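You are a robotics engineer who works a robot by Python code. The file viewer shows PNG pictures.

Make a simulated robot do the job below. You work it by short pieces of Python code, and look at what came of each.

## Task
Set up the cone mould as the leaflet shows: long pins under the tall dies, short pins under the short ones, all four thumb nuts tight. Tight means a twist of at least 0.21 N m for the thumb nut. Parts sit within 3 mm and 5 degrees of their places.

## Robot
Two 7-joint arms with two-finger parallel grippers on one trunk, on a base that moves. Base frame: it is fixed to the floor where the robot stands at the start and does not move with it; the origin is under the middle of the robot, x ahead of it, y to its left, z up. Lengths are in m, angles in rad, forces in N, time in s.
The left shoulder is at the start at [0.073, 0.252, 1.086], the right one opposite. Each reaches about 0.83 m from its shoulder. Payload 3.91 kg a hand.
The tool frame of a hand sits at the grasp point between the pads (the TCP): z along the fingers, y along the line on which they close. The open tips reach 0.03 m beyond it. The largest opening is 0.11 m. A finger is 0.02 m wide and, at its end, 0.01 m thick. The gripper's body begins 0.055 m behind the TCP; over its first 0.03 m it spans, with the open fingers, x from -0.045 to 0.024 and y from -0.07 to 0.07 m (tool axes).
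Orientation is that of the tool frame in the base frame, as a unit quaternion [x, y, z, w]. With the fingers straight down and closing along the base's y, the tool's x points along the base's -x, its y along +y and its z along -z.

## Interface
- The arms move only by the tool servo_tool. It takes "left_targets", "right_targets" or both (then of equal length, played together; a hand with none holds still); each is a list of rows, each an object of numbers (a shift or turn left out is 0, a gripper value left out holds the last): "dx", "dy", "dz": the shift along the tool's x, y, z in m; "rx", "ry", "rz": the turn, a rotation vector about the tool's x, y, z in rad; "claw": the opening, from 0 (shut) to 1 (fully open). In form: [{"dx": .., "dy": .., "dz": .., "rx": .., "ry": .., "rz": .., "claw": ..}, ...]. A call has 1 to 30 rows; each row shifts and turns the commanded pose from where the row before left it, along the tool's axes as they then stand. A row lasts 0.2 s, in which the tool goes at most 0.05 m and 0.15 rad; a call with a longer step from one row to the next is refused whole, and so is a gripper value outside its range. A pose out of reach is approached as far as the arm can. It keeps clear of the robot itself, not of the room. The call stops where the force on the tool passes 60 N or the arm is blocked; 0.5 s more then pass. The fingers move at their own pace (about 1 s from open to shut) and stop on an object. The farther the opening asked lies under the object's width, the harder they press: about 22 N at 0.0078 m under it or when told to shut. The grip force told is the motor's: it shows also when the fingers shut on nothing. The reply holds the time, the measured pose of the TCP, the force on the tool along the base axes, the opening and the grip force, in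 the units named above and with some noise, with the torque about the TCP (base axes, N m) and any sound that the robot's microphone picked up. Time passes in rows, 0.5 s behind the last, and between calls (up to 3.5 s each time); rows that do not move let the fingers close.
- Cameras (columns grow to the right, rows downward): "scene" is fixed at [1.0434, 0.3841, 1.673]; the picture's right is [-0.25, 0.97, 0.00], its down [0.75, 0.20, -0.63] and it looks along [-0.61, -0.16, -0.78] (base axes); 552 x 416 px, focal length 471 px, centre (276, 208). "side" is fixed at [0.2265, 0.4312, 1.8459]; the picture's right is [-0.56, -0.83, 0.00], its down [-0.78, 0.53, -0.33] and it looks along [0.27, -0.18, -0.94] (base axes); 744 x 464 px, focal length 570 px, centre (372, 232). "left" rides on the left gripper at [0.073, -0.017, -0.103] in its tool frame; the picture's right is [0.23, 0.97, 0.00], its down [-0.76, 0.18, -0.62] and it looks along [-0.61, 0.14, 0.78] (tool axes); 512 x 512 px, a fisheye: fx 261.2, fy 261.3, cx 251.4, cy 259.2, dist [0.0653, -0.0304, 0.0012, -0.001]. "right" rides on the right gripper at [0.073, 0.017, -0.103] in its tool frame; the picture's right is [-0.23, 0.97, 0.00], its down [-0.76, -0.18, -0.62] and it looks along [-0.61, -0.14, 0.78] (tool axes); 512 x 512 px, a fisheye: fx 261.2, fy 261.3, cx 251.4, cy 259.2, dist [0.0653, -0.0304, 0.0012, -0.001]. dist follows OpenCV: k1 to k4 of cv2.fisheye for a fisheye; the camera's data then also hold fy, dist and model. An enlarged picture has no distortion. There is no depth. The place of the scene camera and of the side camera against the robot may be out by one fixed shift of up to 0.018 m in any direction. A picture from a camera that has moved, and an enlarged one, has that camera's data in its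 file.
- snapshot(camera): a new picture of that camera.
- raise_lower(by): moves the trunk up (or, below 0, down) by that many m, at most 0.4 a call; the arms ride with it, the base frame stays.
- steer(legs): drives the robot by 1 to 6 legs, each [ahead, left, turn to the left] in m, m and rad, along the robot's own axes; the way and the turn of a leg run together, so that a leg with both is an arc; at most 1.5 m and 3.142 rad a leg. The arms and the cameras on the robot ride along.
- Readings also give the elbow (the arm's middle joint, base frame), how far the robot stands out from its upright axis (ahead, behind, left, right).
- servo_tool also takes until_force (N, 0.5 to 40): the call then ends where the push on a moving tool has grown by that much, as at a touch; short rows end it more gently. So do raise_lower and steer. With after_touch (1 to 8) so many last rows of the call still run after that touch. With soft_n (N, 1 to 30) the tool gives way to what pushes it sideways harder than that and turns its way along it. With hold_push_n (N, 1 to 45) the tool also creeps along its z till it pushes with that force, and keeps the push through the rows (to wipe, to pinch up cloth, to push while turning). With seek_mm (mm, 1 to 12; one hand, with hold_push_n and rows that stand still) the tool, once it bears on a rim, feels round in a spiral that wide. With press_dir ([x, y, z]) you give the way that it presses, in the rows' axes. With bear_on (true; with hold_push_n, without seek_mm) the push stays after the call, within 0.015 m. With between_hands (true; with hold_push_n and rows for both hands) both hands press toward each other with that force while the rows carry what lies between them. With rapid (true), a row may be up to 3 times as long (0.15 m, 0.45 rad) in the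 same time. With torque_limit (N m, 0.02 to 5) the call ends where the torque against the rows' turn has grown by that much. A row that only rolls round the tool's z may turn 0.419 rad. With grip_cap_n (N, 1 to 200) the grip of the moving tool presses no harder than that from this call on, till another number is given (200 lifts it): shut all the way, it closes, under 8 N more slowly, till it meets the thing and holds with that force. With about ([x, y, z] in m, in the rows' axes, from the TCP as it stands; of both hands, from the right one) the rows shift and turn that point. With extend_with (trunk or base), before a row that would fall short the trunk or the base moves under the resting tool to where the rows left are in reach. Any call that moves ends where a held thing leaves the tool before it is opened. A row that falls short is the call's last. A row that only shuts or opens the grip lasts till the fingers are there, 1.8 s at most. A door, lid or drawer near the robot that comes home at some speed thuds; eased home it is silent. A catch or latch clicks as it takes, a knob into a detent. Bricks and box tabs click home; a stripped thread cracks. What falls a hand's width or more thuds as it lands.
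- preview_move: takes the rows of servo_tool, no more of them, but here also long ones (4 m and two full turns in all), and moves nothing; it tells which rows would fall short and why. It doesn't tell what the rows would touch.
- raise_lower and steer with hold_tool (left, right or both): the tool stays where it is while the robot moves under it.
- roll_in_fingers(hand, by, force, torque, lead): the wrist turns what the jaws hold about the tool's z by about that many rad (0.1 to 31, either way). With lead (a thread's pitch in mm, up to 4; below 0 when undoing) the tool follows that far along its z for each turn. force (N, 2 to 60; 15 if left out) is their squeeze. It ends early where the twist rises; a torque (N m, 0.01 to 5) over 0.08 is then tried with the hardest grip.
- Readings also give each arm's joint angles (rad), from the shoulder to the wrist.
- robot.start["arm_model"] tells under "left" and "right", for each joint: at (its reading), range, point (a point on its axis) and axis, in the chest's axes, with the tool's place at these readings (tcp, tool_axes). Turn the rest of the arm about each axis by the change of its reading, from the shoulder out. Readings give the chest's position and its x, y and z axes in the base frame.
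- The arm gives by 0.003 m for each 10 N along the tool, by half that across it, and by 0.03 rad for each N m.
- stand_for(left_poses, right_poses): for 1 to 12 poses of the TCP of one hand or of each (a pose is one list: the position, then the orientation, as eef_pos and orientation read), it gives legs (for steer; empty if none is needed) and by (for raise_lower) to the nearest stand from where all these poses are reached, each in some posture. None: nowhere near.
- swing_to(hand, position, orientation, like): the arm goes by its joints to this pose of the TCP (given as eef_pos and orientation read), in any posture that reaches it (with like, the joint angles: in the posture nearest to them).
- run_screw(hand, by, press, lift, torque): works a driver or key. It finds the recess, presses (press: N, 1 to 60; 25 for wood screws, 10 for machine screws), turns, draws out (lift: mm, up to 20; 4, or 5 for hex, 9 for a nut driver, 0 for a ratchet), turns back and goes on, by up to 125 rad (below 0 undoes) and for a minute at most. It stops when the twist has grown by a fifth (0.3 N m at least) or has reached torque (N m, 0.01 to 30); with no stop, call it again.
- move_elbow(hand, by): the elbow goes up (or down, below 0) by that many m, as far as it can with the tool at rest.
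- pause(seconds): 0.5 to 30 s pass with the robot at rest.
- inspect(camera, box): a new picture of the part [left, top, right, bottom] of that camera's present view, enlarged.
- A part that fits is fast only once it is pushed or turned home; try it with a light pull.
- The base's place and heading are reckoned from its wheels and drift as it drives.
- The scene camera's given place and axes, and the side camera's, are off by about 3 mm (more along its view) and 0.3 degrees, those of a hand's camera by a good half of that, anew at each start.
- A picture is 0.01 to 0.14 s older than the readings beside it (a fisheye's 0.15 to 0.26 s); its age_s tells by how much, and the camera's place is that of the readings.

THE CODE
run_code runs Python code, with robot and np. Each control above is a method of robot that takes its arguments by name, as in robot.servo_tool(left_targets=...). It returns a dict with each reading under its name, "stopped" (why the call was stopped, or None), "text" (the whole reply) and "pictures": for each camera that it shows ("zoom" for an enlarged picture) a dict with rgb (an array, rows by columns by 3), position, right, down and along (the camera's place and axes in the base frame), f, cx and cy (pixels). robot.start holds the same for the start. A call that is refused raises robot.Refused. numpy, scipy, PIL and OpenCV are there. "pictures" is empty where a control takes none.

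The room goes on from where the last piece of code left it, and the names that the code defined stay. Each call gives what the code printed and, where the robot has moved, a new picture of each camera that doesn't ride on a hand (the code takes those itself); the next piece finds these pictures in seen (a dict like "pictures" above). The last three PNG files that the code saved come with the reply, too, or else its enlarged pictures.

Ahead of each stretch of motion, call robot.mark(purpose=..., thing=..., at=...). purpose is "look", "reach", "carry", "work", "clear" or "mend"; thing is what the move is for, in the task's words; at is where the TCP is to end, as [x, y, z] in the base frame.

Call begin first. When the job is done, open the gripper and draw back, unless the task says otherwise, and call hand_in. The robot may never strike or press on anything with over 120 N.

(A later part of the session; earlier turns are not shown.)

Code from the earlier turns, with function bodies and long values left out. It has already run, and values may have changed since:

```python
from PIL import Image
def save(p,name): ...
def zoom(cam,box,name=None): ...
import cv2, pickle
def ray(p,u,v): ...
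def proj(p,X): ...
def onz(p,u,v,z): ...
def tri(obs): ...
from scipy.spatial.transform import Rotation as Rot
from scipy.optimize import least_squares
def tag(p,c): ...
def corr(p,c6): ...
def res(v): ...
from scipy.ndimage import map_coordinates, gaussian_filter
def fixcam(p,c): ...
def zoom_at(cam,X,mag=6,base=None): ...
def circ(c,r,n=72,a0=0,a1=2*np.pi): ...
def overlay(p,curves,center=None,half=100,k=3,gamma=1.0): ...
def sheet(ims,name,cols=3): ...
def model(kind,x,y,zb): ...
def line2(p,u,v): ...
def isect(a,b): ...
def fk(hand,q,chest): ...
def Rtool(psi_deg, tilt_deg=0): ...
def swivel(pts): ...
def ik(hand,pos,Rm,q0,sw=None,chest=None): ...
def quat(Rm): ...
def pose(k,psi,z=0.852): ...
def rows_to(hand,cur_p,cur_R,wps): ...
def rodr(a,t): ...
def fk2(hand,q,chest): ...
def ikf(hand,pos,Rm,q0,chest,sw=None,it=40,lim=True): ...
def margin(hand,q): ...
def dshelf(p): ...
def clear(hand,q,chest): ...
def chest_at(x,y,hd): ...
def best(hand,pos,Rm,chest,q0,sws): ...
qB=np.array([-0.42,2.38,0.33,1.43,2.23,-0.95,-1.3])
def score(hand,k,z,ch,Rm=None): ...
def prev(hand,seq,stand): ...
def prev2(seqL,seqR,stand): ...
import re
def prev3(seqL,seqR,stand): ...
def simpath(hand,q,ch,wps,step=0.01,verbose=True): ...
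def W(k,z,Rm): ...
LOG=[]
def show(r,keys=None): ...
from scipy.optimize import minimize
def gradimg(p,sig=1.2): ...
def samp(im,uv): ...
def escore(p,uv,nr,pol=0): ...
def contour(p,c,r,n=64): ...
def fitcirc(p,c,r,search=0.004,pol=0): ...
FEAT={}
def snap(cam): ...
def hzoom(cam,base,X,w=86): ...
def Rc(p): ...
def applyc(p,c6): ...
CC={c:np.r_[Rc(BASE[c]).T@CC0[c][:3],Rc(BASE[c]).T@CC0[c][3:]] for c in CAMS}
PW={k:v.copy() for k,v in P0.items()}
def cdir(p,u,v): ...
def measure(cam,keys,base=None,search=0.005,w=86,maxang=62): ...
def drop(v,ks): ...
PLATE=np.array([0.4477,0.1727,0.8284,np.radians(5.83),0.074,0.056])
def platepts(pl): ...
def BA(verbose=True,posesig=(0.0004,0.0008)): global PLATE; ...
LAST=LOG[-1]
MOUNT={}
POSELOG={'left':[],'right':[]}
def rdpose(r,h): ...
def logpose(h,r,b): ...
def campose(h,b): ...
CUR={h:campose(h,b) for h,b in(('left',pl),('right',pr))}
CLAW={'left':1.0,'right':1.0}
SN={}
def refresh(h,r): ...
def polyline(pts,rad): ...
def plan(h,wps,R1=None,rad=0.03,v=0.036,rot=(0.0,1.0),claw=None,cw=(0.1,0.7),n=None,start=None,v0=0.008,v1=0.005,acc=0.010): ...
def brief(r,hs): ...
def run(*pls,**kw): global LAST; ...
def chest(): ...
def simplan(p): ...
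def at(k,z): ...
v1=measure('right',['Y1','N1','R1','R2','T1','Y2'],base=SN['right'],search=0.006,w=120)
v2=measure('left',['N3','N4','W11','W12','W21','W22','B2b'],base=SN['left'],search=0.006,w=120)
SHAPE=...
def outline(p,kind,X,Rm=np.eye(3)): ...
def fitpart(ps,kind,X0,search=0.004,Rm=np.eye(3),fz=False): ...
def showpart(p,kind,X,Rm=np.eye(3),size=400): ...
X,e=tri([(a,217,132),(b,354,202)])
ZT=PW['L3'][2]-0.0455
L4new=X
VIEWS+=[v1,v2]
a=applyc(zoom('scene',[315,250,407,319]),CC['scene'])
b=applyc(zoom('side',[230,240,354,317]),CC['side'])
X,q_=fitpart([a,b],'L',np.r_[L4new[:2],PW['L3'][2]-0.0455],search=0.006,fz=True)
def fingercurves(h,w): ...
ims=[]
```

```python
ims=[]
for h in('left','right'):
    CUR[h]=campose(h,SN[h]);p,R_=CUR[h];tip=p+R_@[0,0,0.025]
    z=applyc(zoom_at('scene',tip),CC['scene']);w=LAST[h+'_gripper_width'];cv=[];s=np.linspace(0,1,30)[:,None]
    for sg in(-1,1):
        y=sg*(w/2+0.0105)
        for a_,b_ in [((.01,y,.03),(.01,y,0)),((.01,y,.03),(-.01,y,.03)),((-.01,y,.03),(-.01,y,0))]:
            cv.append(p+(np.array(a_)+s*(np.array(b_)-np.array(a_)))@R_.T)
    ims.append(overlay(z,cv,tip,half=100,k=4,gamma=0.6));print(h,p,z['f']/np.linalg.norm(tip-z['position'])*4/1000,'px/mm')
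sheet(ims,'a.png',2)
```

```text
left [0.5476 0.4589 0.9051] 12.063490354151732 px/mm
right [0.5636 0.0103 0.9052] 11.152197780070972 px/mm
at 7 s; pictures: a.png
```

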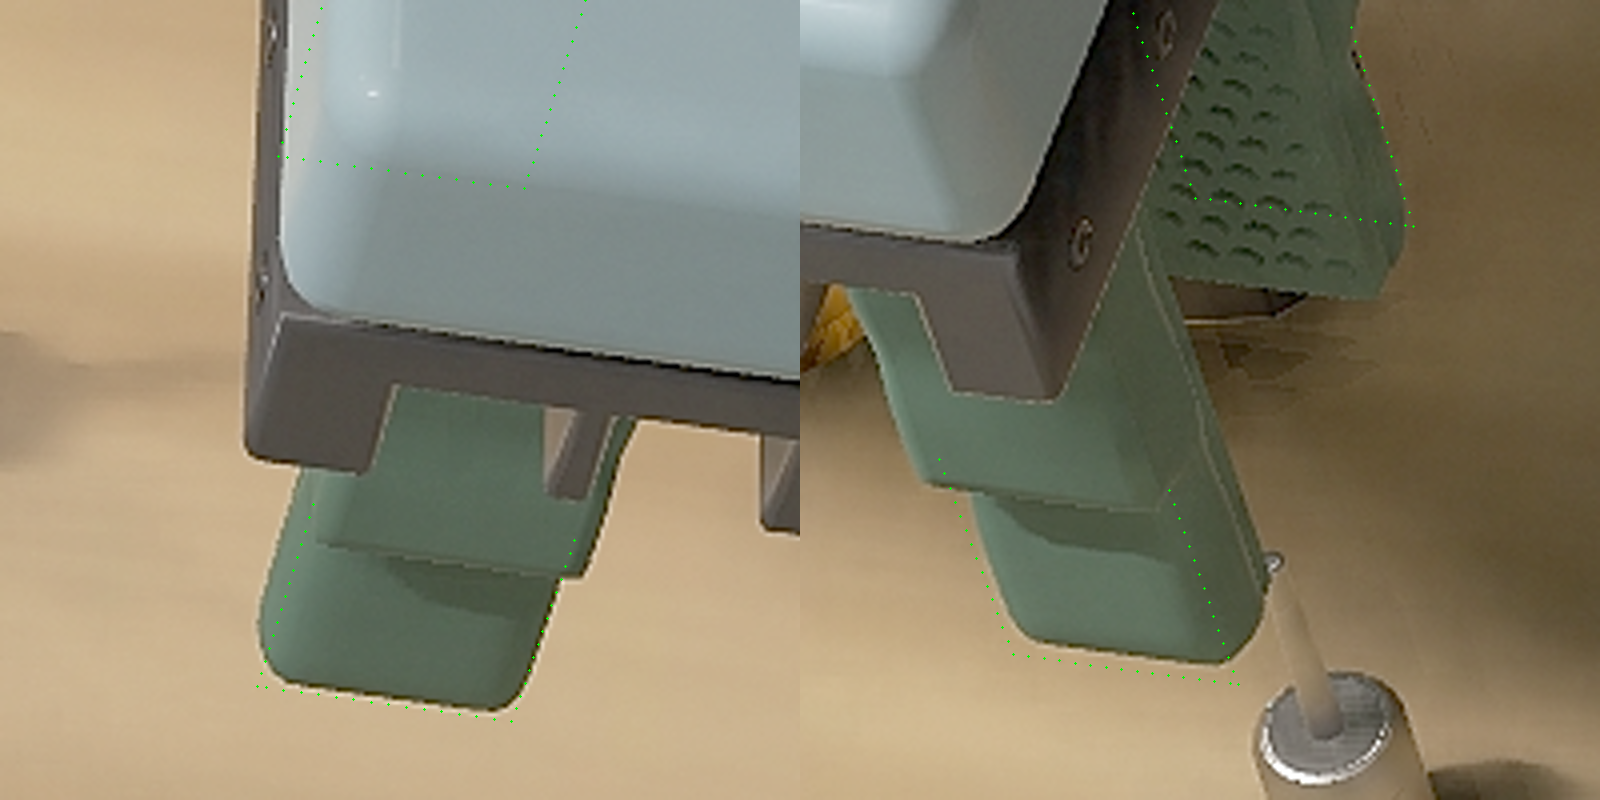

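```python
ZT=0.8108
PART={k:np.r_[PW[k][:2],ZT] for k in PW if re.match(r'^[LsYRN]\d$',k)}
PART['L4']=np.r_[X[:2],ZT]
def hview(h,kind,X,pad=0.006):
    b=applyc(SN[h],CC[h]);H=SHAPE[kind]['h'];r_=SHAPE[kind]['r']+pad
    uv=proj(b,np.r_[circ(X,r_,12),circ(X+[0,0,H],r_*0.7,12)]);c=(uv.min(0)+uv.max(0))/2;w=int(max(86,np.ptp(uv,axis=0).max()*1.15))//2*2
    c=np.clip(np.round(c),w//2,512-w//2).astype(int)
    p=robot.inspect(camera=h,box=[int(c[0]-w//2),int(c[1]-w//2),int(c[0]+w//2),int(c[1]+w//2)])['pictures']['zoom']
    return applyc(p,CC[h])
ims=[]
for k in['L3','L2','L1','s1']:
    p=hview('right',k[0],PART[k]);X,q_=fitpart([p],k[0],PART[k]);print(k,X,(X-PART[k])*1000,round(q_,2));ims.append(showpart(p,k[0],X))
    if k=='L3': print('  with z',fitpart([p],k[0],PART[k],fz=True))
sheet(ims,'a.png',4)
```

```text
L3 [0.5639 0.0117 0.8108] [-0.1177 -0.336   0.    ] 2.29
  with z (array([0.5639, 0.0121, 0.8096]), np.float64(2.310877352537163))
L2 [ 0.6129 -0.015   0.8108] [ 0.452  -0.4832  0.    ] 2.36
L1 [ 0.5992 -0.0764  0.8108] [-0.0488 -0.6134  0.    ] 2.02
s1 [ 0.7302 -0.0557  0.8108] [ 0.3454 -1.1154  0.    ] 1.8
at 7 s; pictures: a.png
```

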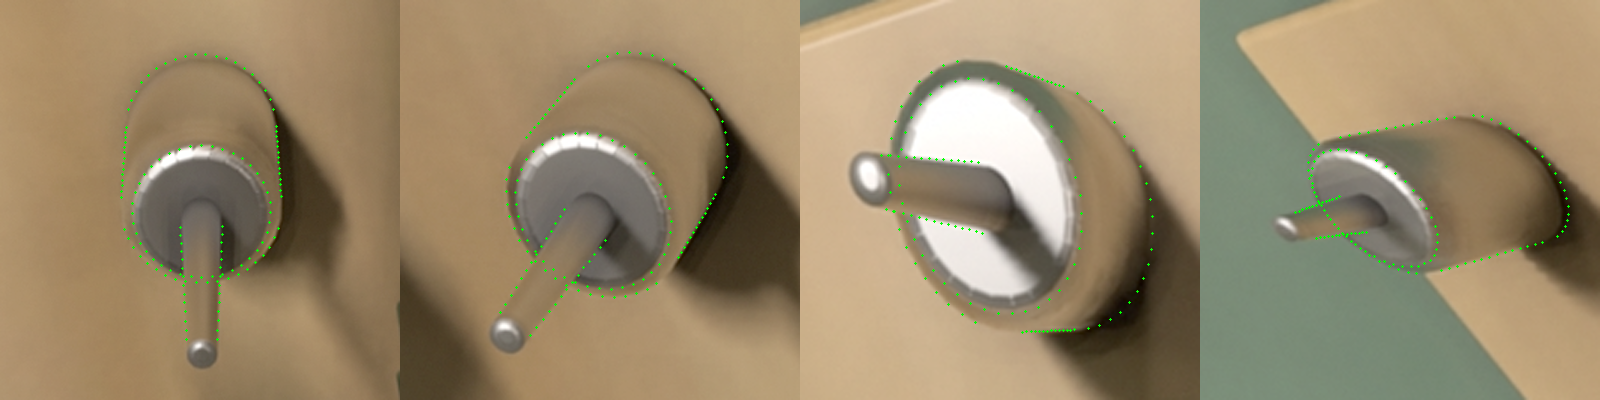

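```python
YAW=np.degrees(PLATE[3]);RL=Rtool(YAW-90);RR=Rtool(YAW+90)
PART['L3']=np.array([0.5639,0.0118,ZT]);PART['L2']=np.array([0.6128,-0.0148,ZT]);PART['L1']=np.array([0.5992,-0.0762,ZT])
def pt(k,z): return np.r_[PART[k][:2],z]
ZG_PIN=ZT+0.0102+0.029
pL=plan('left',[pt('L4',0.903),pt('L4',ZG_PIN)],RL,rad=0.014,v=0.02,acc=0.006)
n=len(pL['rows'])
pR=plan('right',[pt('L3',0.89),pt('L3',ZG_PIN)],RR,rad=0.005,v=0.02,acc=0.006,n=n)
print(n,simplan(pL),pL['pos'])
robot.mark(purpose='reach',thing='long pins',at=list(pt('L3',ZG_PIN)))
run(pL,pR)
ims=[]
for h,k in(('right','L3'),('left','L4')):
    p=hview(h,'L',PART[k]);X,q_=fitpart([p],'L',PART[k]);print(k,X,(X-PART[k])*1000,round(q_,2),'in tool',CUR[h][1].T@(X-CUR[h][0])*1000);ims.append(showpart(p,'L',X));ims.append(p['rgb'])
sheet(ims,'a.png',4)
```

```text
9 (array([-0.37,  2.24,  0.51,  1.94,  1.81, -0.99, -0.91]), array([ 28.,  13.,  71., 222., 187.])) [[0.5443 0.4537 0.9048]
 [0.5383 0.4444 0.9044]
 [0.5295 0.431  0.9037]
 [0.5207 0.4173 0.8981]
 [0.5194 0.4154 0.8829]
 [0.5194 0.4154 0.8702]
 [0.5194 0.4154 0.8605]
 [0.5194 0.4154 0.8538]
 [0.5194 0.4154 0.85  ]]
left tcp [0.5214 0.4151 0.8494] rd [0.5217 0.4159 0.8482] psi -83.50 z [-0.0021  0.0025] F [0.8, -0.4, -0.5] w 0.0283 g 0.1 q [-0.36  2.24  0.52  1.93  1.82 -0.99 -0.91]
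  elbow [0.2834, 0.5224, 1.2049] clear [ 32.  17.  86. 231. 189.]
right tcp [0.5664 0.0134 0.8497] rd [0.5661 0.0142 0.8499] psi 96.60 z [-0.0001 -0.0011] F [-0.6, 0.1, 0.1] w 0.0282 g 0.2 q [ 1.99  0.41 -1.59  1.91  1.45 -1.55  0.  ]
  t 9.3 stopped None ["left joints allow a turn about the tool's z of: [2.094, -4.014]", "right joints allow a turn about the tool's z of: [3.142, -2.967]"]
L3 [0.565  0.011  0.8108] [ 1.0888 -0.7524  0.    ] 2.51 in tool [ 2.104   1.6617 38.9126]
L4 [0.5211 0.4149 0.8108] [ 1.7036 -0.4499  0.    ] 2.45 in tool [-0.1957 -0.1678 38.5831]
at 9 s; pictures: scene, side
```

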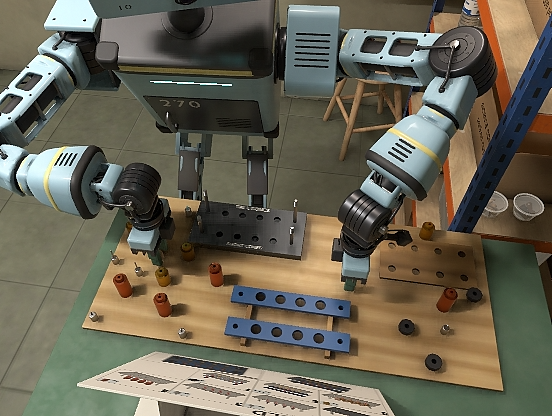

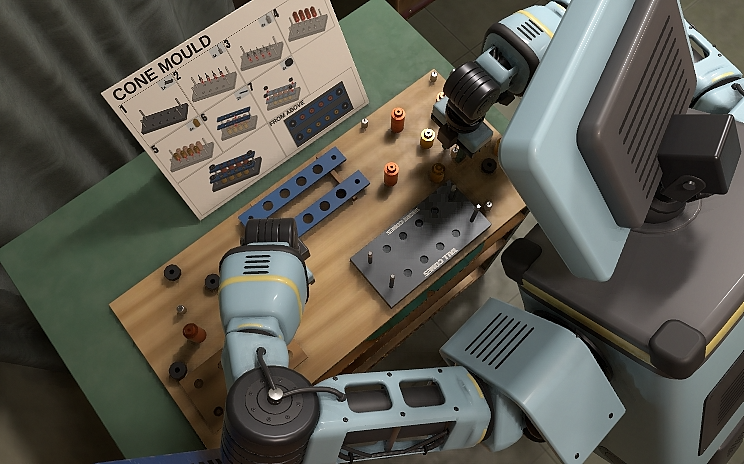

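```python
for r in LOG[-3:]:
    print(r['time_s'],r['chest position'],np.round(r['chest axes'][2],4),r['robot x, y, heading'])
    for h in('left','right'):
        t,R_,_,_=fk2(h,np.array(r[h+'_joint angles']),(r['chest position'],r['chest axes']));print('  ',h,'fk',t,'rd',np.array(r[h+'_eef_pos']),R_[:2,2])
for h in('left','right'):
    b,_=snap(h);print(h,SN[h]['position'],b['position'],b['age_s'],np.array([R_.T@(c-p) for p,R_,c,M in POSELOG[h]])*1000)
    print(np.degrees([Rot.from_matrix(R_.T@M@MOUNT[h][1].T).as_rotvec() for p,R_,c,M in POSELOG[h]]))
sheet(ims,'a.png',4)
```

```text
3.1 [0.1801, -0.007, 1.0964] [0.5013 0.0976 0.8598] [0.1205, -0.0197, 0.195]
   left fk [0.4435 0.3774 1.1039] rd [0.4413 0.3763 1.1048] [0.0008 0.0008]
   right fk [0.4786 0.0744 1.1484] rd [0.4767 0.0739 1.1473] [-0.0002  0.0012]
7.2 [0.179, -0.0074, 1.0991] [0.4988 0.0971 0.8612] [0.1207, -0.0197, 0.195]
   left fk [0.5499 0.4593 0.9035] rd [0.5485 0.4589 0.9034] [-0.0033  0.0007]
   right fk [0.5649 0.0106 0.9045] rd [0.5642 0.0101 0.9042] [-0.0009  0.0024]
9.3 [0.179, -0.0075, 1.0969] [0.5015 0.0976 0.8596] [0.1207, -0.0197, 0.195]
   left fk [0.5217 0.4158 0.8494] rd [0.5217 0.4159 0.8482] [0.0005 0.0022]
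   right fk [0.5661 0.0136 0.8493] rd [0.5661 0.0142 0.8499] [-0.0002 -0.0009]
left [0.4964 0.4857 0.9518] [0.4964 0.4857 0.9518] 0.207 [[  74.6638  -15.8015 -100.3   ]
 [  72.3953  -16.8371 -101.6526]
 [  73.6133  -18.0504 -103.4055]
 [  72.5033  -17.2375 -103.3984]]
[[ 0.0444  0.0707  0.187 ]
 [-0.0854 -0.0355 -0.0268]
 [-0.0708 -0.0281 -0.1484]
 [ 0.1118 -0.0071 -0.0119]]
right [ 0.5577 -0.06    0.9527] [ 0.5577 -0.06    0.9527] 0.192 [[  71.4      16.8    -101.2   ]
 [  72.1465   16.6199 -103.9471]
 [  71.5936   17.888  -103.8   ]
 [  72.8654   17.0862 -102.6778]]
[[-0.0505 -0.0149  0.0126]
 [-0.1128  0.1204 -0.0677]
 [ 0.0896 -0.0933  0.0086]
 [ 0.0737 -0.0122  0.0465]]
at 9 s; pictures: none, as the robot has not moved
```

```python
def bestpose(h,r,b):
    p1,R1=campose(h,b);p2,R2=rdpose(r,h);p3,R3,_,_=fk2(h,np.array(r[h+'_joint angles']),(r['chest position'],r['chest axes']))
    FKO[h].append(p3-(p1+p2)/2);off=np.sum(FKO[h],0)/(len(FKO[h])+2)
    return (p1+p2+p3-off)/3,Rot.from_matrix([R1,R2,R3]).mean().as_matrix()
FKO={'left':[],'right':[]}
def refresh(h,r):
    b,_=snap(h);SN[h]=b;logpose(h,r,b);CUR[h]=bestpose(h,r,b);return b
def cam_from_tool(h,p,pose=None):
    # replace picture's noisy place by the averaged pose, with the calibration applied
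    pos,R_=pose or CUR[h];t,Rm=MOUNT[h];q={k:v for k,v in p.items()};q['position']=pos+R_@t
    q['right'],q['down'],q['along']=(R_@Rm).T;return applyc(q,CC[h])
def hview(h,kind,X,pad=0.006,Rm=np.eye(3)):
    b=cam_from_tool(h,SN[h]);H=SHAPE[kind]['h'];r_=SHAPE[kind]['r']+pad
    uv=proj(b,np.r_[circ(X,r_,12),circ(X+Rm@[0,0,H],r_*0.7,12)]);c=(uv.min(0)+uv.max(0))/2;w=int(max(86,np.ptp(uv,axis=0).max()*1.15))//2*2
    c=np.clip(np.round(c),w//2,512-w//2).astype(int)
    p=robot.inspect(camera=h,box=[int(c[0]-w//2),int(c[1]-w//2),int(c[0]+w//2),int(c[1]+w//2)])['pictures']['zoom']
    return cam_from_tool(h,p)
def raw(h,rows):
    c=CLAW[h]
    for r_ in rows: c=r_.get('claw',c)
    return dict(h=h,rows=[{k:float(v) for k,v in r_.items()} for r_ in rows],claw=[c])
robot.mark(purpose='reach',thing='long pins',at=list(pt('L3',ZG_PIN)))
run(raw('left',[{'dx':0},{'claw':0.0},{'dx':0}]),raw('right',[{'dx':0.002,'dy':0.0016},{'claw':0.0},{'dx':0}]))
HELD={};ims=[]
for h,k in(('right','L3'),('left','L4')):
    X0=np.r_[CUR[h][0][:2],ZT];p=hview(h,'L',X0);X,q_=fitpart([p],'L',X0);HELD[h]=CUR[h][1].T@(X-CUR[h][0])
    print(k,X,round(q_,2),'in tool',HELD[h]*1000,'free z',CUR[h][1].T@(fitpart([p],'L',X0,fz=True)[0]-CUR[h][0])*1000);ims.append(showpart(p,'L',X));ims.append(p['rgb'])
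sheet(ims,'a.png',4)
```

```text
left tcp [0.5216 0.4157 0.8488] rd [0.5217 0.416  0.8481] psi -83.49 z [-0.0004  0.0025] F [0.8, 0.7, -0.6] w 0.0125 g 22.0 q [-0.36  2.24  0.52  1.93  1.82 -0.99 -0.91]
  elbow [0.2834, 0.5224, 1.2049] clear [ 32.  17.  86. 231. 189.]
right tcp [0.5643 0.0112 0.8497] rd [0.5641 0.0116 0.85  ] psi 96.65 z [-0.0009 -0.0017] F [-0.1, 0.0, -0.1] w 0.012 g 22.2 q [ 1.99  0.42 -1.59  1.92  1.45 -1.55  0.01]
  t 10.1 stopped None ["left joints allow a turn about the tool's z of: [2.094, -4.014]", "right joints allow a turn about the tool's z of: [3.142, -2.967]"]
L3 [0.5641 0.0113 0.8108] 2.01 in tool [-0.2026  0.1048 38.9454] free z [-0.5446  0.0241 39.5694]
L4 [0.5218 0.4147 0.8108] 1.83 in tool [-1.128   0.1263 37.9616] free z [-2.5033  0.4655 40.9806]
at 10 s; pictures: scene, side
```

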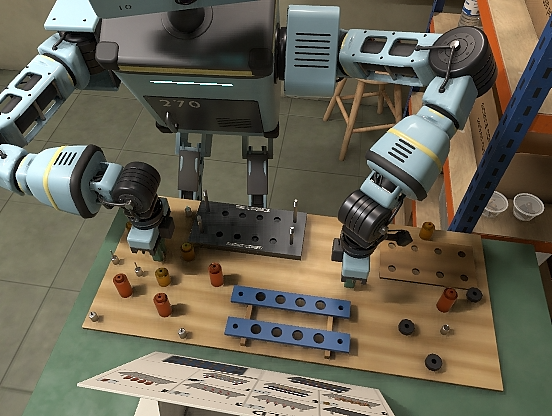

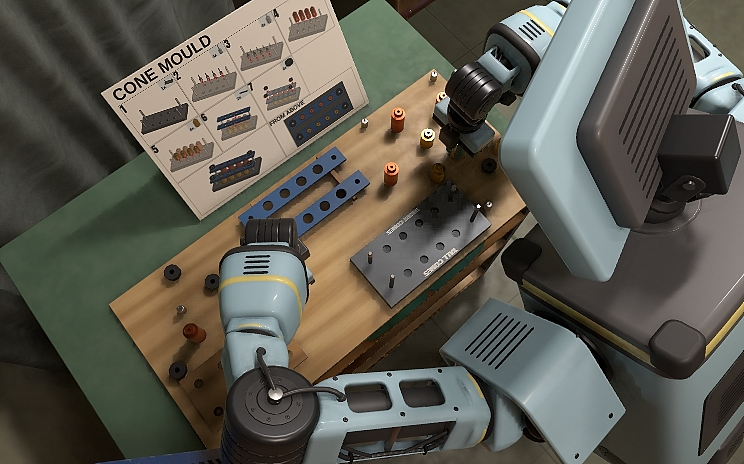

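```python
sheet([cv2.resize(i,(400,400)) for i in ims],'a.png',4)
```

```text
at 10 s; pictures: a.png
```

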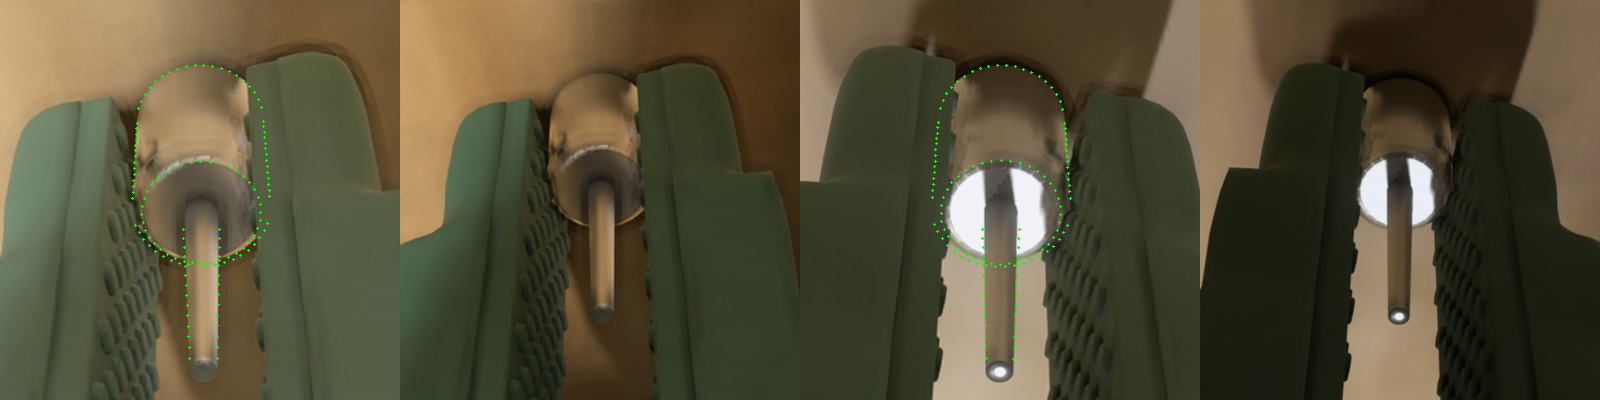

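```python
def over(h,k,gap,Rm,top=None):
    # TCP position that puts the held part's base centre gap above feature k
    tgt=np.r_[PW[k][:2],(PW[k][2] if top is None else top)+gap];return tgt-Rm@HELD[h]
p0=CUR['left'][0];e=over('left','T4',0.008,RL)
pL=plan('left',[p0+[0,0,0.04],np.r_[0.47,0.335,0.962],np.r_[e[:2],0.962],e],RL,rad=[0.03,0.04,0.025])
print(len(pL['rows']),simplan(pL));print(pL['pos'])
t=robot.preview_move(left_targets=pL['rows'])['text'];print(t)
if 'every row' in t and simplan(pL)[1].min()>8:
    robot.mark(purpose='carry',thing='long pin',at=list(e-[0,0,0.016]))
    run(pL);save(SN['left'],'a.png')
```

```text
14 (array([-0.26,  2.57,  0.63,  2.49,  1.67, -0.82, -0.09]), array([ 30.,  15.,  84., 231., 189.]))
[[0.5216 0.4157 0.8575]
 [0.5204 0.4138 0.8758]
 [0.513  0.4023 0.8999]
 [0.4983 0.3792 0.9218]
 [0.4831 0.3554 0.943 ]
 [0.4661 0.3282 0.9577]
 [0.448  0.2982 0.962 ]
 [0.4299 0.2679 0.962 ]
 [0.4129 0.2395 0.9571]
 [0.4089 0.2328 0.9308]
 [0.4089 0.2328 0.9081]
 [0.4089 0.2328 0.8911]
 [0.4089 0.2328 0.88  ]
 [0.4089 0.2328 0.8746]]
every row is in reach
left tcp [0.408  0.2306 0.8732] rd [0.4083 0.2302 0.8729] psi -83.97 z [ 0.0021 -0.0033] F [-0.3, 1.0, -0.3] w 0.0125 g 21.8 q [-0.48  2.38  0.88  2.49  1.59 -1.09 -0.06]
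  elbow [0.3302, 0.4955, 1.2047] clear [ 67.  52. 175. 345. 303.]
  t 13.3 stopped None ["left joints allow a turn about the tool's z of: [2.967, -2.967]"]
at 13 s; pictures: scene, side, a.png
```

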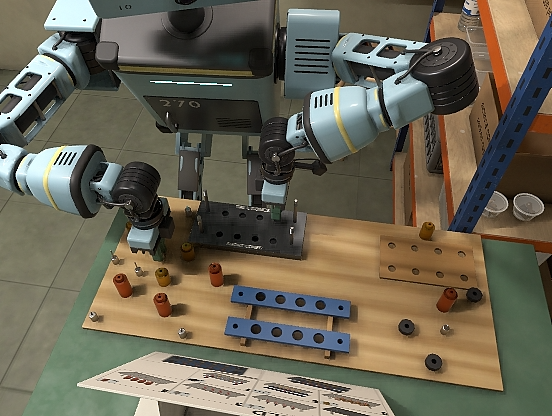

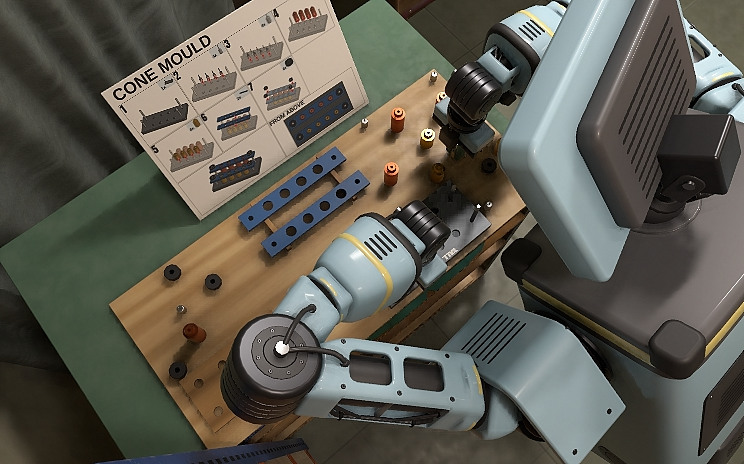

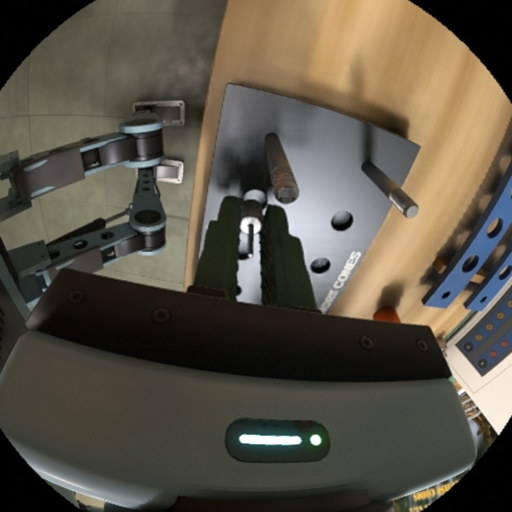

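```python
for k in ['stT0','stS0','stT5','stS5']: FEAT[k]=(0.003,0)
def hfeat(h,k,pose,search=0.003,tiles=None):
    b=cam_from_tool(h,SN[h],pose);X=PW[k];r_,pol=FEAT[k];p=None
    for t in (tiles or []):
        uv=proj(t,circ(X,r_+search+0.001,12))
        if uv.min()>4 and uv.max()<508: p=t;break
    if p is None:
        ww=int(max(110,np.ptp(proj(b,circ(X,r_+search+0.002,12)),axis=0).max()*1.3))//2*2
        p=cam_from_tool(h,hzoom(h,b,X,ww),pose)
        if tiles is not None: tiles.append(p)
    uv,rr,sc_,ratio=fitcirc(p,X,r_,search,pol)
    Xf=onz(p,*uv,X[2]);half=int(np.ptp(proj(p,circ(Xf,r_)),axis=0).max()*0.8+8)
    o=cv2.resize(overlay(p,[circ(Xf,rr,64)],Xf,half=half,k=max(1,200/(2*half)),gamma=0.6),(200,200));cv2.putText(o,k,(2,14),0,0.5,(255,0,0),1)
    return cdir(p,*uv),o,Xf-X,ratio
def localise(h,keys,search=0.003,apply=True):
    pos,R_=CUR[h];tiles=[];D={};ims=[]
    for k in keys:
        d,o,dx,ratio=hfeat(h,k,CUR[h],search,tiles);D[k]=d;ims.append(o)
    def camof(x): 
        c=cam_from_tool(h,{},(pos+x[:3],Rot.from_rotvec(x[3:]).as_matrix()@R_));return c['position'],np.c_[c['right'],c['down'],c['along']]
    def errs(x):
        o,M=camof(x);X=(np.array([PW[k] for k in D])-o)@M;return np.cross(X,np.array(list(D.values())))
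    s=least_squares(lambda x:np.r_[errs(x).ravel()/0.00012,x[:3]/0.001,x[3:]/0.0012],np.zeros(6),loss='soft_l1',x_scale=1e-3)
    print('  loc',h,np.round(s.x[:3]*1000,2),np.round(s.x[3:]*1000,1),{k:round(float(np.linalg.norm(e))*1000,2) for k,e in zip(D,errs(s.x))})
    if apply: CUR[h]=(pos+s.x[:3],Rot.from_rotvec(s.x[3:]).as_matrix()@R_)
    return ims
FLIP=np.diag([-1,1,-1.])
HR={'left':FLIP,'right':FLIP}   # held part's axes in the tool frame
def fitheld(h,kind,search=0.002,apply=True):
    pos,R_=CUR[h];X0=pos+R_@HELD[h];Rm=R_@HR[h];p=hview(h,kind,X0,Rm=Rm,pad=0.01);X,q_=fitpart([p],kind,X0,search=search,Rm=Rm)
    new=R_.T@(X-pos);print('  held',h,np.round(new*1000,2),'was',np.round(HELD[h]*1000,2),round(q_,2))
    if apply: HELD[h]=new
    return p,X,Rm
ims=localise('left',['S4','S3','stT5','stS5'])
p,X,Rm=fitheld('left','L')
print('pin base',X,'hole',PW['T4'],(PW['T4']-X)*1000)
sheet(ims,'a.png',4)
Image.fromarray(overlay(p,[np.repeat(outline(p,'L',X,Rm)[2],2,0),circ(PW['T4'],0.0077,120)],k=1.6,gamma=0.6)).save('b.png')
```

```text
loc left [-0.83  0.45  0.71] [-0.3 -0.3 -0.1] {'S4': 0.05, 'S3': 0.07, 'stT5': 0.03, 'stS5': 0.01}
  held left [-0.95 -0.11 37.96] was [-1.13  0.13 37.96] 1.76
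pin base [0.4073 0.2299 0.8359] hole [0.4091 0.2317 0.8287] [ 1.8741  1.7577 -7.2573]
at 13 s; pictures: a.png, b.png
```

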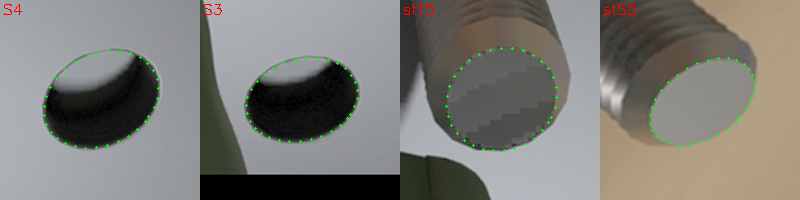

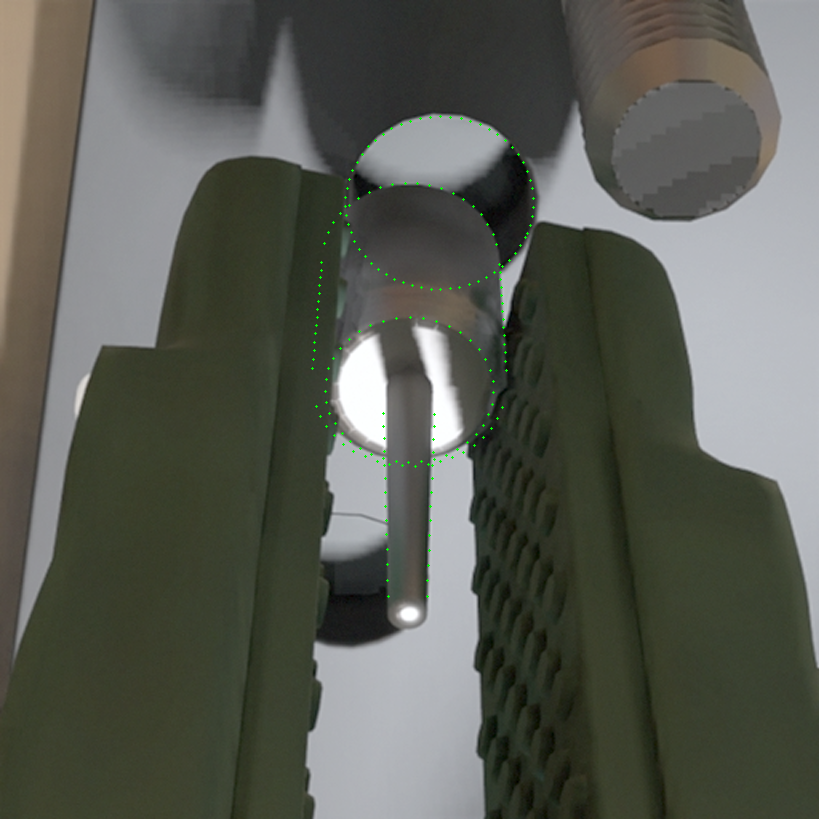

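```python
b=cam_from_tool('left',SN['left']);ims=[]
for k in('stT5','stS5'):
    X=PW[k];z=cam_from_tool('left',hzoom('left',b,X-[0,0,0.008],86));o=z['position']-X;o[2]=0;o/=np.linalg.norm(o)
    zs=np.arange(0,0.018,0.00005);prof=[]
    for a_ in(-0.6,-0.3,0,0.3,0.6):
        d=rodr([0,0,1.],a_)@o;uv=proj(z,X+0.004*d-zs[:,None]*[0,0,1]);prof.append(samp(z['rgb'],uv).mean(-1))
    pr_=np.array(prof)[:,30:270];pr_=pr_-gaussian_filter(pr_,(0,20));Fq=np.abs(np.fft.rfft(pr_*np.hanning(240),4096)).sum(0);fr=np.fft.rfftfreq(4096,0.05)
    m=(fr>0.3)&(fr<2.5);print(k,'pitch',1/fr[m][Fq[m].argmax()]);ims.append((255*(z['rgb']/255.)**0.6).astype(np.uint8))
sheet(ims,'b.png',2)
def insert(h,dxy,steps,force=4.0,**kw):
    R_=CUR[h][1];rows=[]
    for i,s_ in enumerate(steps):
        d=R_.T@np.r_[dxy if i==0 else [0,0],-s_];rows.append(dict(dx=d[0],dy=d[1],dz=d[2]))
    return run(raw(h,rows),until_force=force,**kw)
def heldbase(h): return CUR[h][0]+CUR[h][1]@HELD[h]
robot.mark(purpose='carry',thing='long pin',at=list(over('left','T4',-0.008,RL)))
r=insert('left',(PW['T4']-heldbase('left'))[:2],np.array([1,3,3,3,2,1.5,1.5,1.2,1.2,1.2])/1000)
ims=localise('left',['S4','S3','stT5','stS5']);p,X,Rm=fitheld('left','L',apply=False);print('base rel hole',(heldbase('left')-PW['T4'])*1000)
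Image.fromarray(overlay(p,[circ(PW['T4'],0.0077,120)],k=1.4,gamma=0.6)).save('a.png')
```

```text
stT5 pitch 1.248780487804878
stS5 pitch 1.2412121212121212
left tcp [0.4086 0.2346 0.8665] rd [0.4091 0.2351 0.8664] psi -83.99 z [ 0.0005 -0.0018] F [0.3, 0.6, -0.1] w 0.0125 g 22.1 q [-0.5   2.38  0.86  2.49  1.57 -1.08 -0.07]
  elbow [0.3341, 0.4973, 1.2012] clear [ 66.  51. 173. 342. 299.]
  t 14.8 stopped stopped in row 5 (left hand): the force on the tool changed by as much as was asked; the commanded pose now lies on the row's line, as far along as the tool got ["left joints allow a turn about the tool's z of: [2.793, -2.967]", "stopped in row 5 (left hand): the force on the tool changed by as much as was asked; the commanded pose now lies on the row's line, as far along as the tool got"]
  loc left [-0.54  0.1  -0.31] [-0.7 -0.5  0.5] {'S4': 0.08, 'S3': 0.2, 'stT5': 0.01, 'stS5': 0.11}
  held left [-0.68 -0.29 37.96] was [-0.95 -0.11 37.96] 1.66
base rel hole [-0.9885  1.9605 -0.41  ]
at 15 s; pictures: scene, side, b.png, a.png
```

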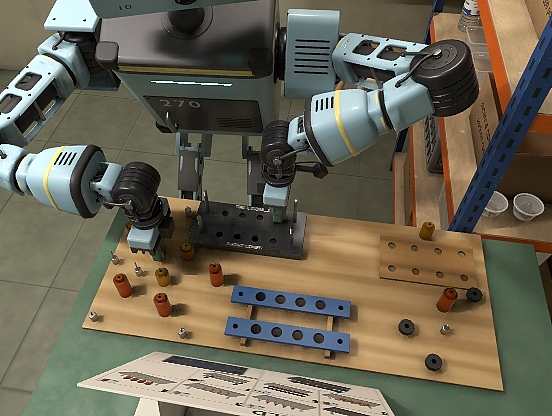

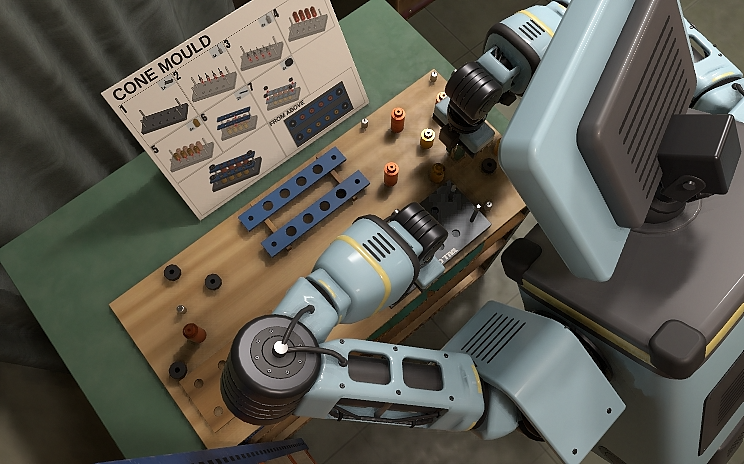

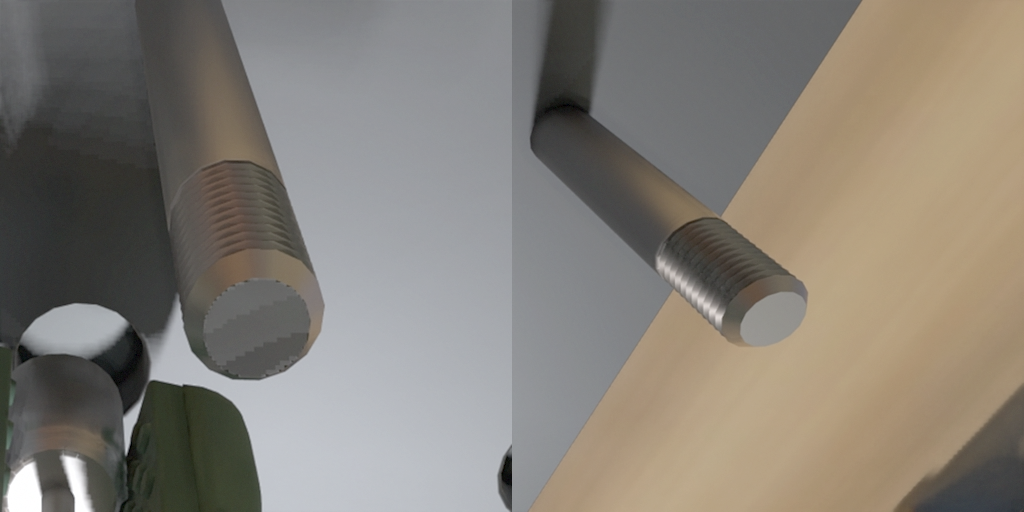

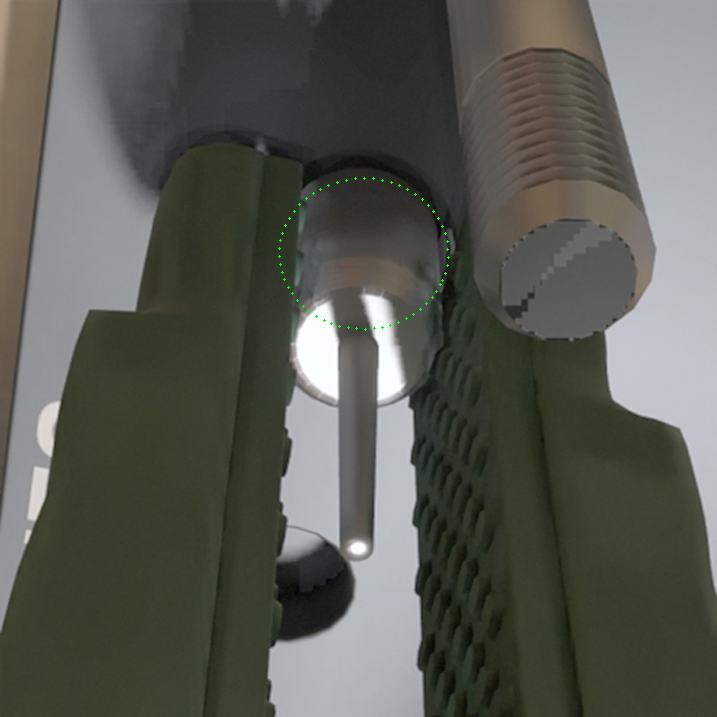

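```python
robot.mark(purpose='carry',thing='long pin',at=list(over('left','T4',-0.008,RL)))
d=(PW['T4']-heldbase('left'))[:2]
r=insert('left',d,np.array([-0.3,0,1.2,1.5,1.5,1.5,1.2,1.2,1.2,1.2])/1000,force=6)
ims=localise('left',['S4','S3','stT5','stS5']);p,X,Rm=fitheld('left','L',apply=False);print('base rel hole',(heldbase('left')-PW['T4'])*1000)
Image.fromarray(overlay(p,[circ(PW['T4'],0.0077,120)],k=1.4,gamma=0.6)).save('a.png')
```

```text
left tcp [0.4094 0.232  0.8578] rd [0.4093 0.2321 0.8576] psi -84.03 z [ 0.0017 -0.0022] F [0.7, 0.0, -0.6] w 0.0125 g 22.3 q [-0.52  2.4   0.85  2.48  1.54 -1.06 -0.05]
  elbow [0.3392, 0.4917, 1.1973] clear [ 70.  55. 177. 344. 301.]
  t 17.6 stopped stopped in row 10 (left hand): the force on the tool changed by as much as was asked; the commanded pose now lies on the row's line, as far along as the tool got ["left joints allow a turn about the tool's z of: [2.967, -2.967]", "stopped in row 10 (left hand): the force on the tool changed by as much as was asked; the commanded pose now lies on the row's line, as far along as the tool got"]
  loc left [-0.72  0.68  0.28] [-0.  -0.1  0.6] {'S4': 0.07, 'S3': 0.06, 'stT5': 0.07, 'stS5': 0.07}
  held left [-0.72 -0.23 37.96] was [-0.95 -0.11 37.96] 1.73
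base rel hole [-0.373  -0.0509 -8.5884]
at 18 s; pictures: scene, side, a.png
```

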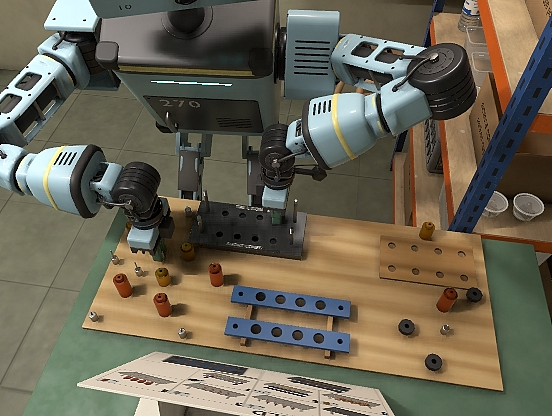

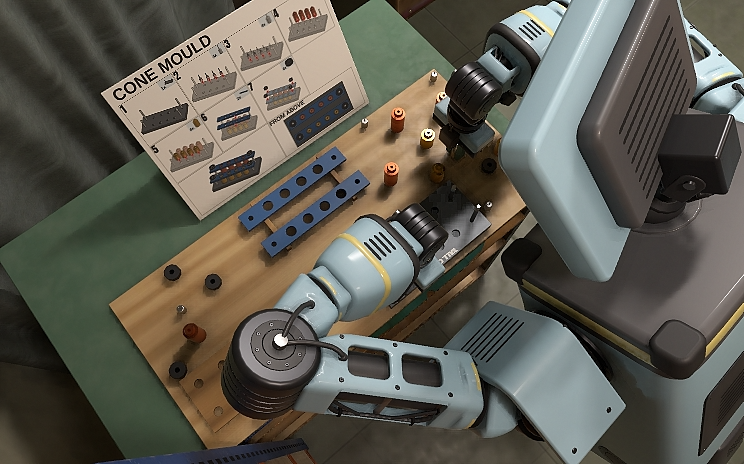

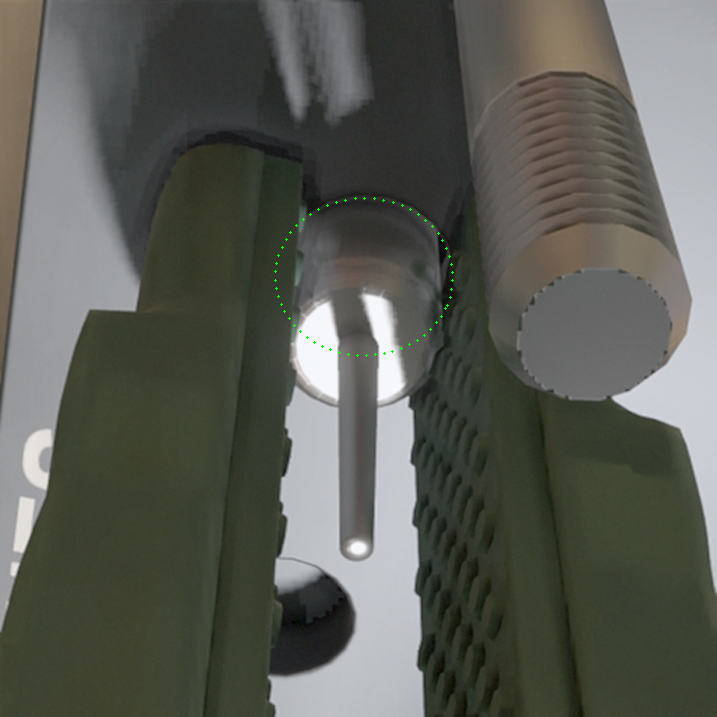

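```python
def release(h,w_mm,ztop,extra=None):
    p=plan(h,[np.r_[CUR[h][0][:2],ztop]],v1=0.015)
    rows=[{'claw':w_mm/110}]+p['rows']
    return run(raw(h,rows))
robot.mark(purpose='clear',thing='long pin',at=list(np.r_[CUR['left'][0][:2],0.95]))
release('left',26,0.95)
def simswing(h,q1,q0=None,n=20):
    q0=np.array(LAST[h+'_joint angles']) if q0 is None else q0;out=[]
    for s in np.linspace(0,1,n+1):
        q=q0+s*(q1-q0);t,R_,pts,_=fk2(h,q,chest());out.append(np.r_[t,np.degrees(np.arccos(-R_[2,2])),clear(h,q,chest())])
    return np.array(out)
q0=np.array(LAST['left_joint angles'])
for sw in(45,35,28):
    q1,e=ikf('left',pt('s4',0.90),RL,qB,chest(),sw,lim=False);o=simswing('left',q1);print(sw,np.round(q1,2),e,o[:,4:].min(0))
print(o[::2])
# pin height check
X0=np.r_[PW['T4'][:2],0.8205];ps=[applyc(zoom_at('scene',X0+[0,0,.02]),CC['scene'])];ps.append(hview('left','L',X0))
X,q_=fitpart(ps,'L',X0,search=0.002,fz=True);print('pin base',X,(X-PW['T4'])*1000)
sheet([showpart(p,'L',X) for p in ps],'a.png',2)
```

```text
left tcp [0.41   0.2314 0.9505] rd [0.4102 0.2316 0.9506] psi -83.98 z [ 0.0026 -0.0029] F [0.2, 0.1, -0.2] w 0.0257 g 0.1 q [-0.3   2.33  1.    2.47  1.89 -1.2  -0.2 ]
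  elbow [0.2943, 0.4988, 1.2398] clear [ 58.  43. 165. 344. 302.]
  t 19.6 stopped None ["left joints allow a turn about the tool's z of: [2.793, -3.316]"]
45 [-0.43  2.3   0.39  1.18  2.26 -1.16 -1.71] 3.7046930218536774e-06 [ 41.  26.  48. 195. 182.]
35 [-0.39  2.39  0.22  1.18  2.44 -1.08 -1.78] 9.399797638214682e-06 [ 58.  43.  64. 195. 182.]
28 [-0.38  2.46  0.11  1.18  2.57 -1.04 -1.85] 2.0952300454129856e-05 [ 58.  43.  77. 195. 182.]
[[  0.4099   0.2315   0.9512   0.3987  58.      43.     165.     344.     302.    ]
 [  0.4353   0.2472   0.9414   4.3896  59.      44.     160.     335.     290.    ]
 [  0.4603   0.2681   0.9301   8.0715  61.      46.     153.     324.     277.    ]
 [  0.4843   0.2946   0.9181  10.8215  63.      48.     146.     310.     262.    ]
 [  0.5066   0.3267   0.9061  12.5506  64.      49.     137.     294.     245.    ]
 [  0.5265   0.3644   0.8952  13.1962  65.      50.     128.     276.     229.    ]
 [  0.5434   0.4071   0.8866  12.7241  66.      51.     117.     258.     214.    ]
 [  0.557    0.4542   0.8816  11.1304  68.      53.     107.     239.     203.    ]
 [  0.5671   0.5049   0.8814   8.4409  69.      54.      96.     222.     199.    ]
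 [  0.5736   0.5578   0.8872   4.7098  70.      55.      86.     207.     187.    ]
 [  0.577    0.6114   0.9      0.2683  71.      56.      77.     195.     182.    ]]
pin base [0.4093 0.2321 0.821 ] [ 0.1949  0.4751 -7.6398]
at 20 s; pictures: scene, side, a.png
```

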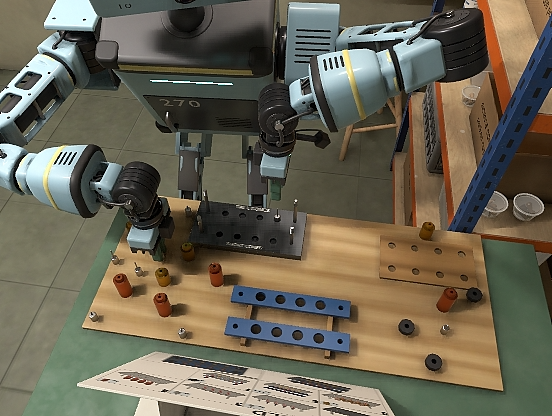

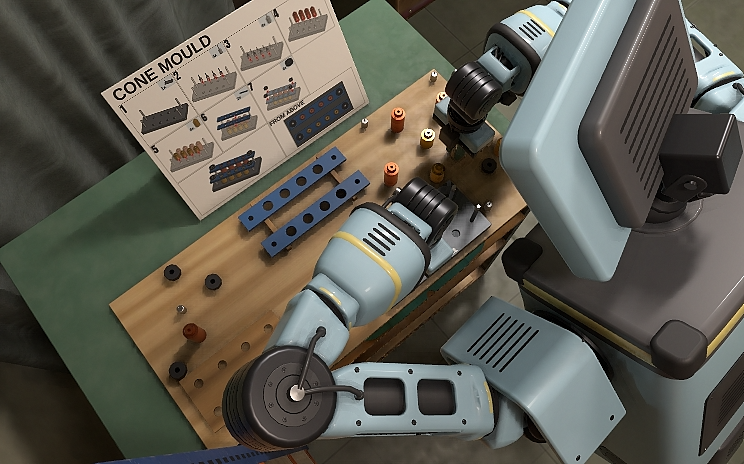

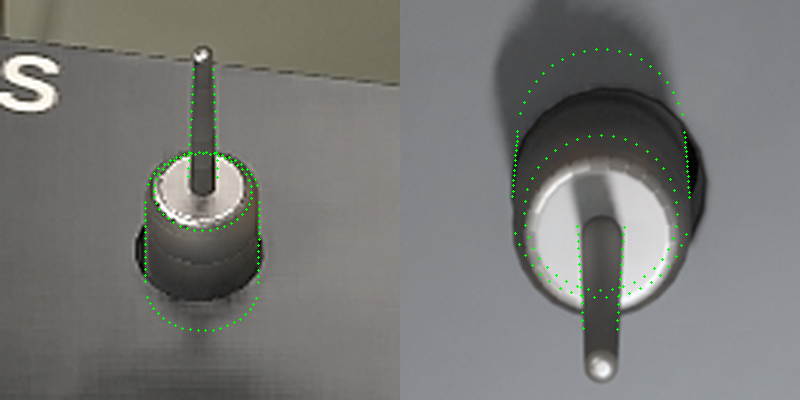

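```python
def swing(h,pos,Rm,q1):
    global LAST
    r=robot.swing_to(hand=h,position=[float(x) for x in pos],orientation=[float(x) for x in quat(Rm)],like=[float(x) for x in q1]);LAST=r;LOG.append({k:v for k,v in r.items() if k!='pictures'})
    refresh(h,r);brief(r,[h]);return r
def checkfixed(k,cams=('scene',),search=0.004,apply=False):
    kind=k[0];X0=PART[k];ps=[applyc(zoom_at(c,X0+[0,0,.02]),CC[c]) for c in cams];X,q_=fitpart(ps,kind,X0,search=search)
    print('  fixed',k,np.round((X-X0)*1000,2),round(q_,2))
    if apply: PART[k]=X
    return [showpart(p,kind,X,size=300) for p in ps]
ims=checkfixed('s4',apply=True)
q1,e=ikf('left',pt('s4',0.94),RL,qB,chest(),34,lim=False);o=simswing('left',q1);print(np.round(q1,2),o[::2,:4],o[:,4:].min(0))
robot.mark(purpose='reach',thing='short pin',at=list(pt('s4',0.851)))
swing('left',pt('s4',0.94),RL,q1)
sheet(ims+[cv2.resize(SN['left']['rgb'],(512,512))],'a.png',2)
```

```text
fixed s4 [1.91 0.34 0.  ] 1.94
[-0.32  2.43  0.18  1.15  2.48 -1.15 -1.81] [[ 0.4099  0.2315  0.9512  0.3987]
 [ 0.4381  0.2491  0.9449  3.4205]
 [ 0.4652  0.272   0.9376  6.3454]
 [ 0.4907  0.3003  0.9298  8.5572]
 [ 0.5139  0.3338  0.9225  9.978 ]
 [ 0.5341  0.3721  0.9164 10.5494]
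 [ 0.5508  0.4149  0.9126 10.2322]
 [ 0.5638  0.4612  0.9121  9.0077]
 [ 0.5728  0.5102  0.916   6.8782]
 [ 0.5778  0.5608  0.925   3.8676]
 [ 0.5789  0.6117  0.94    0.2683]] [ 58.  43.  67. 197. 184.]
left tcp [0.5783 0.6119 0.9406] rd [0.5779 0.612  0.9403] psi -83.49 z [-0.003  -0.0027] F [-0.1, 0.1, -0.1] w 0.0257 g 0.1 q [-0.34  2.38  0.26  1.15  2.4  -1.19 -1.77]
  elbow [0.3065, 0.5042, 1.2243] clear [ 57.  42.  58. 197. 183.]
  t 22.8 stopped None []
at 23 s; pictures: scene, side, a.png
```

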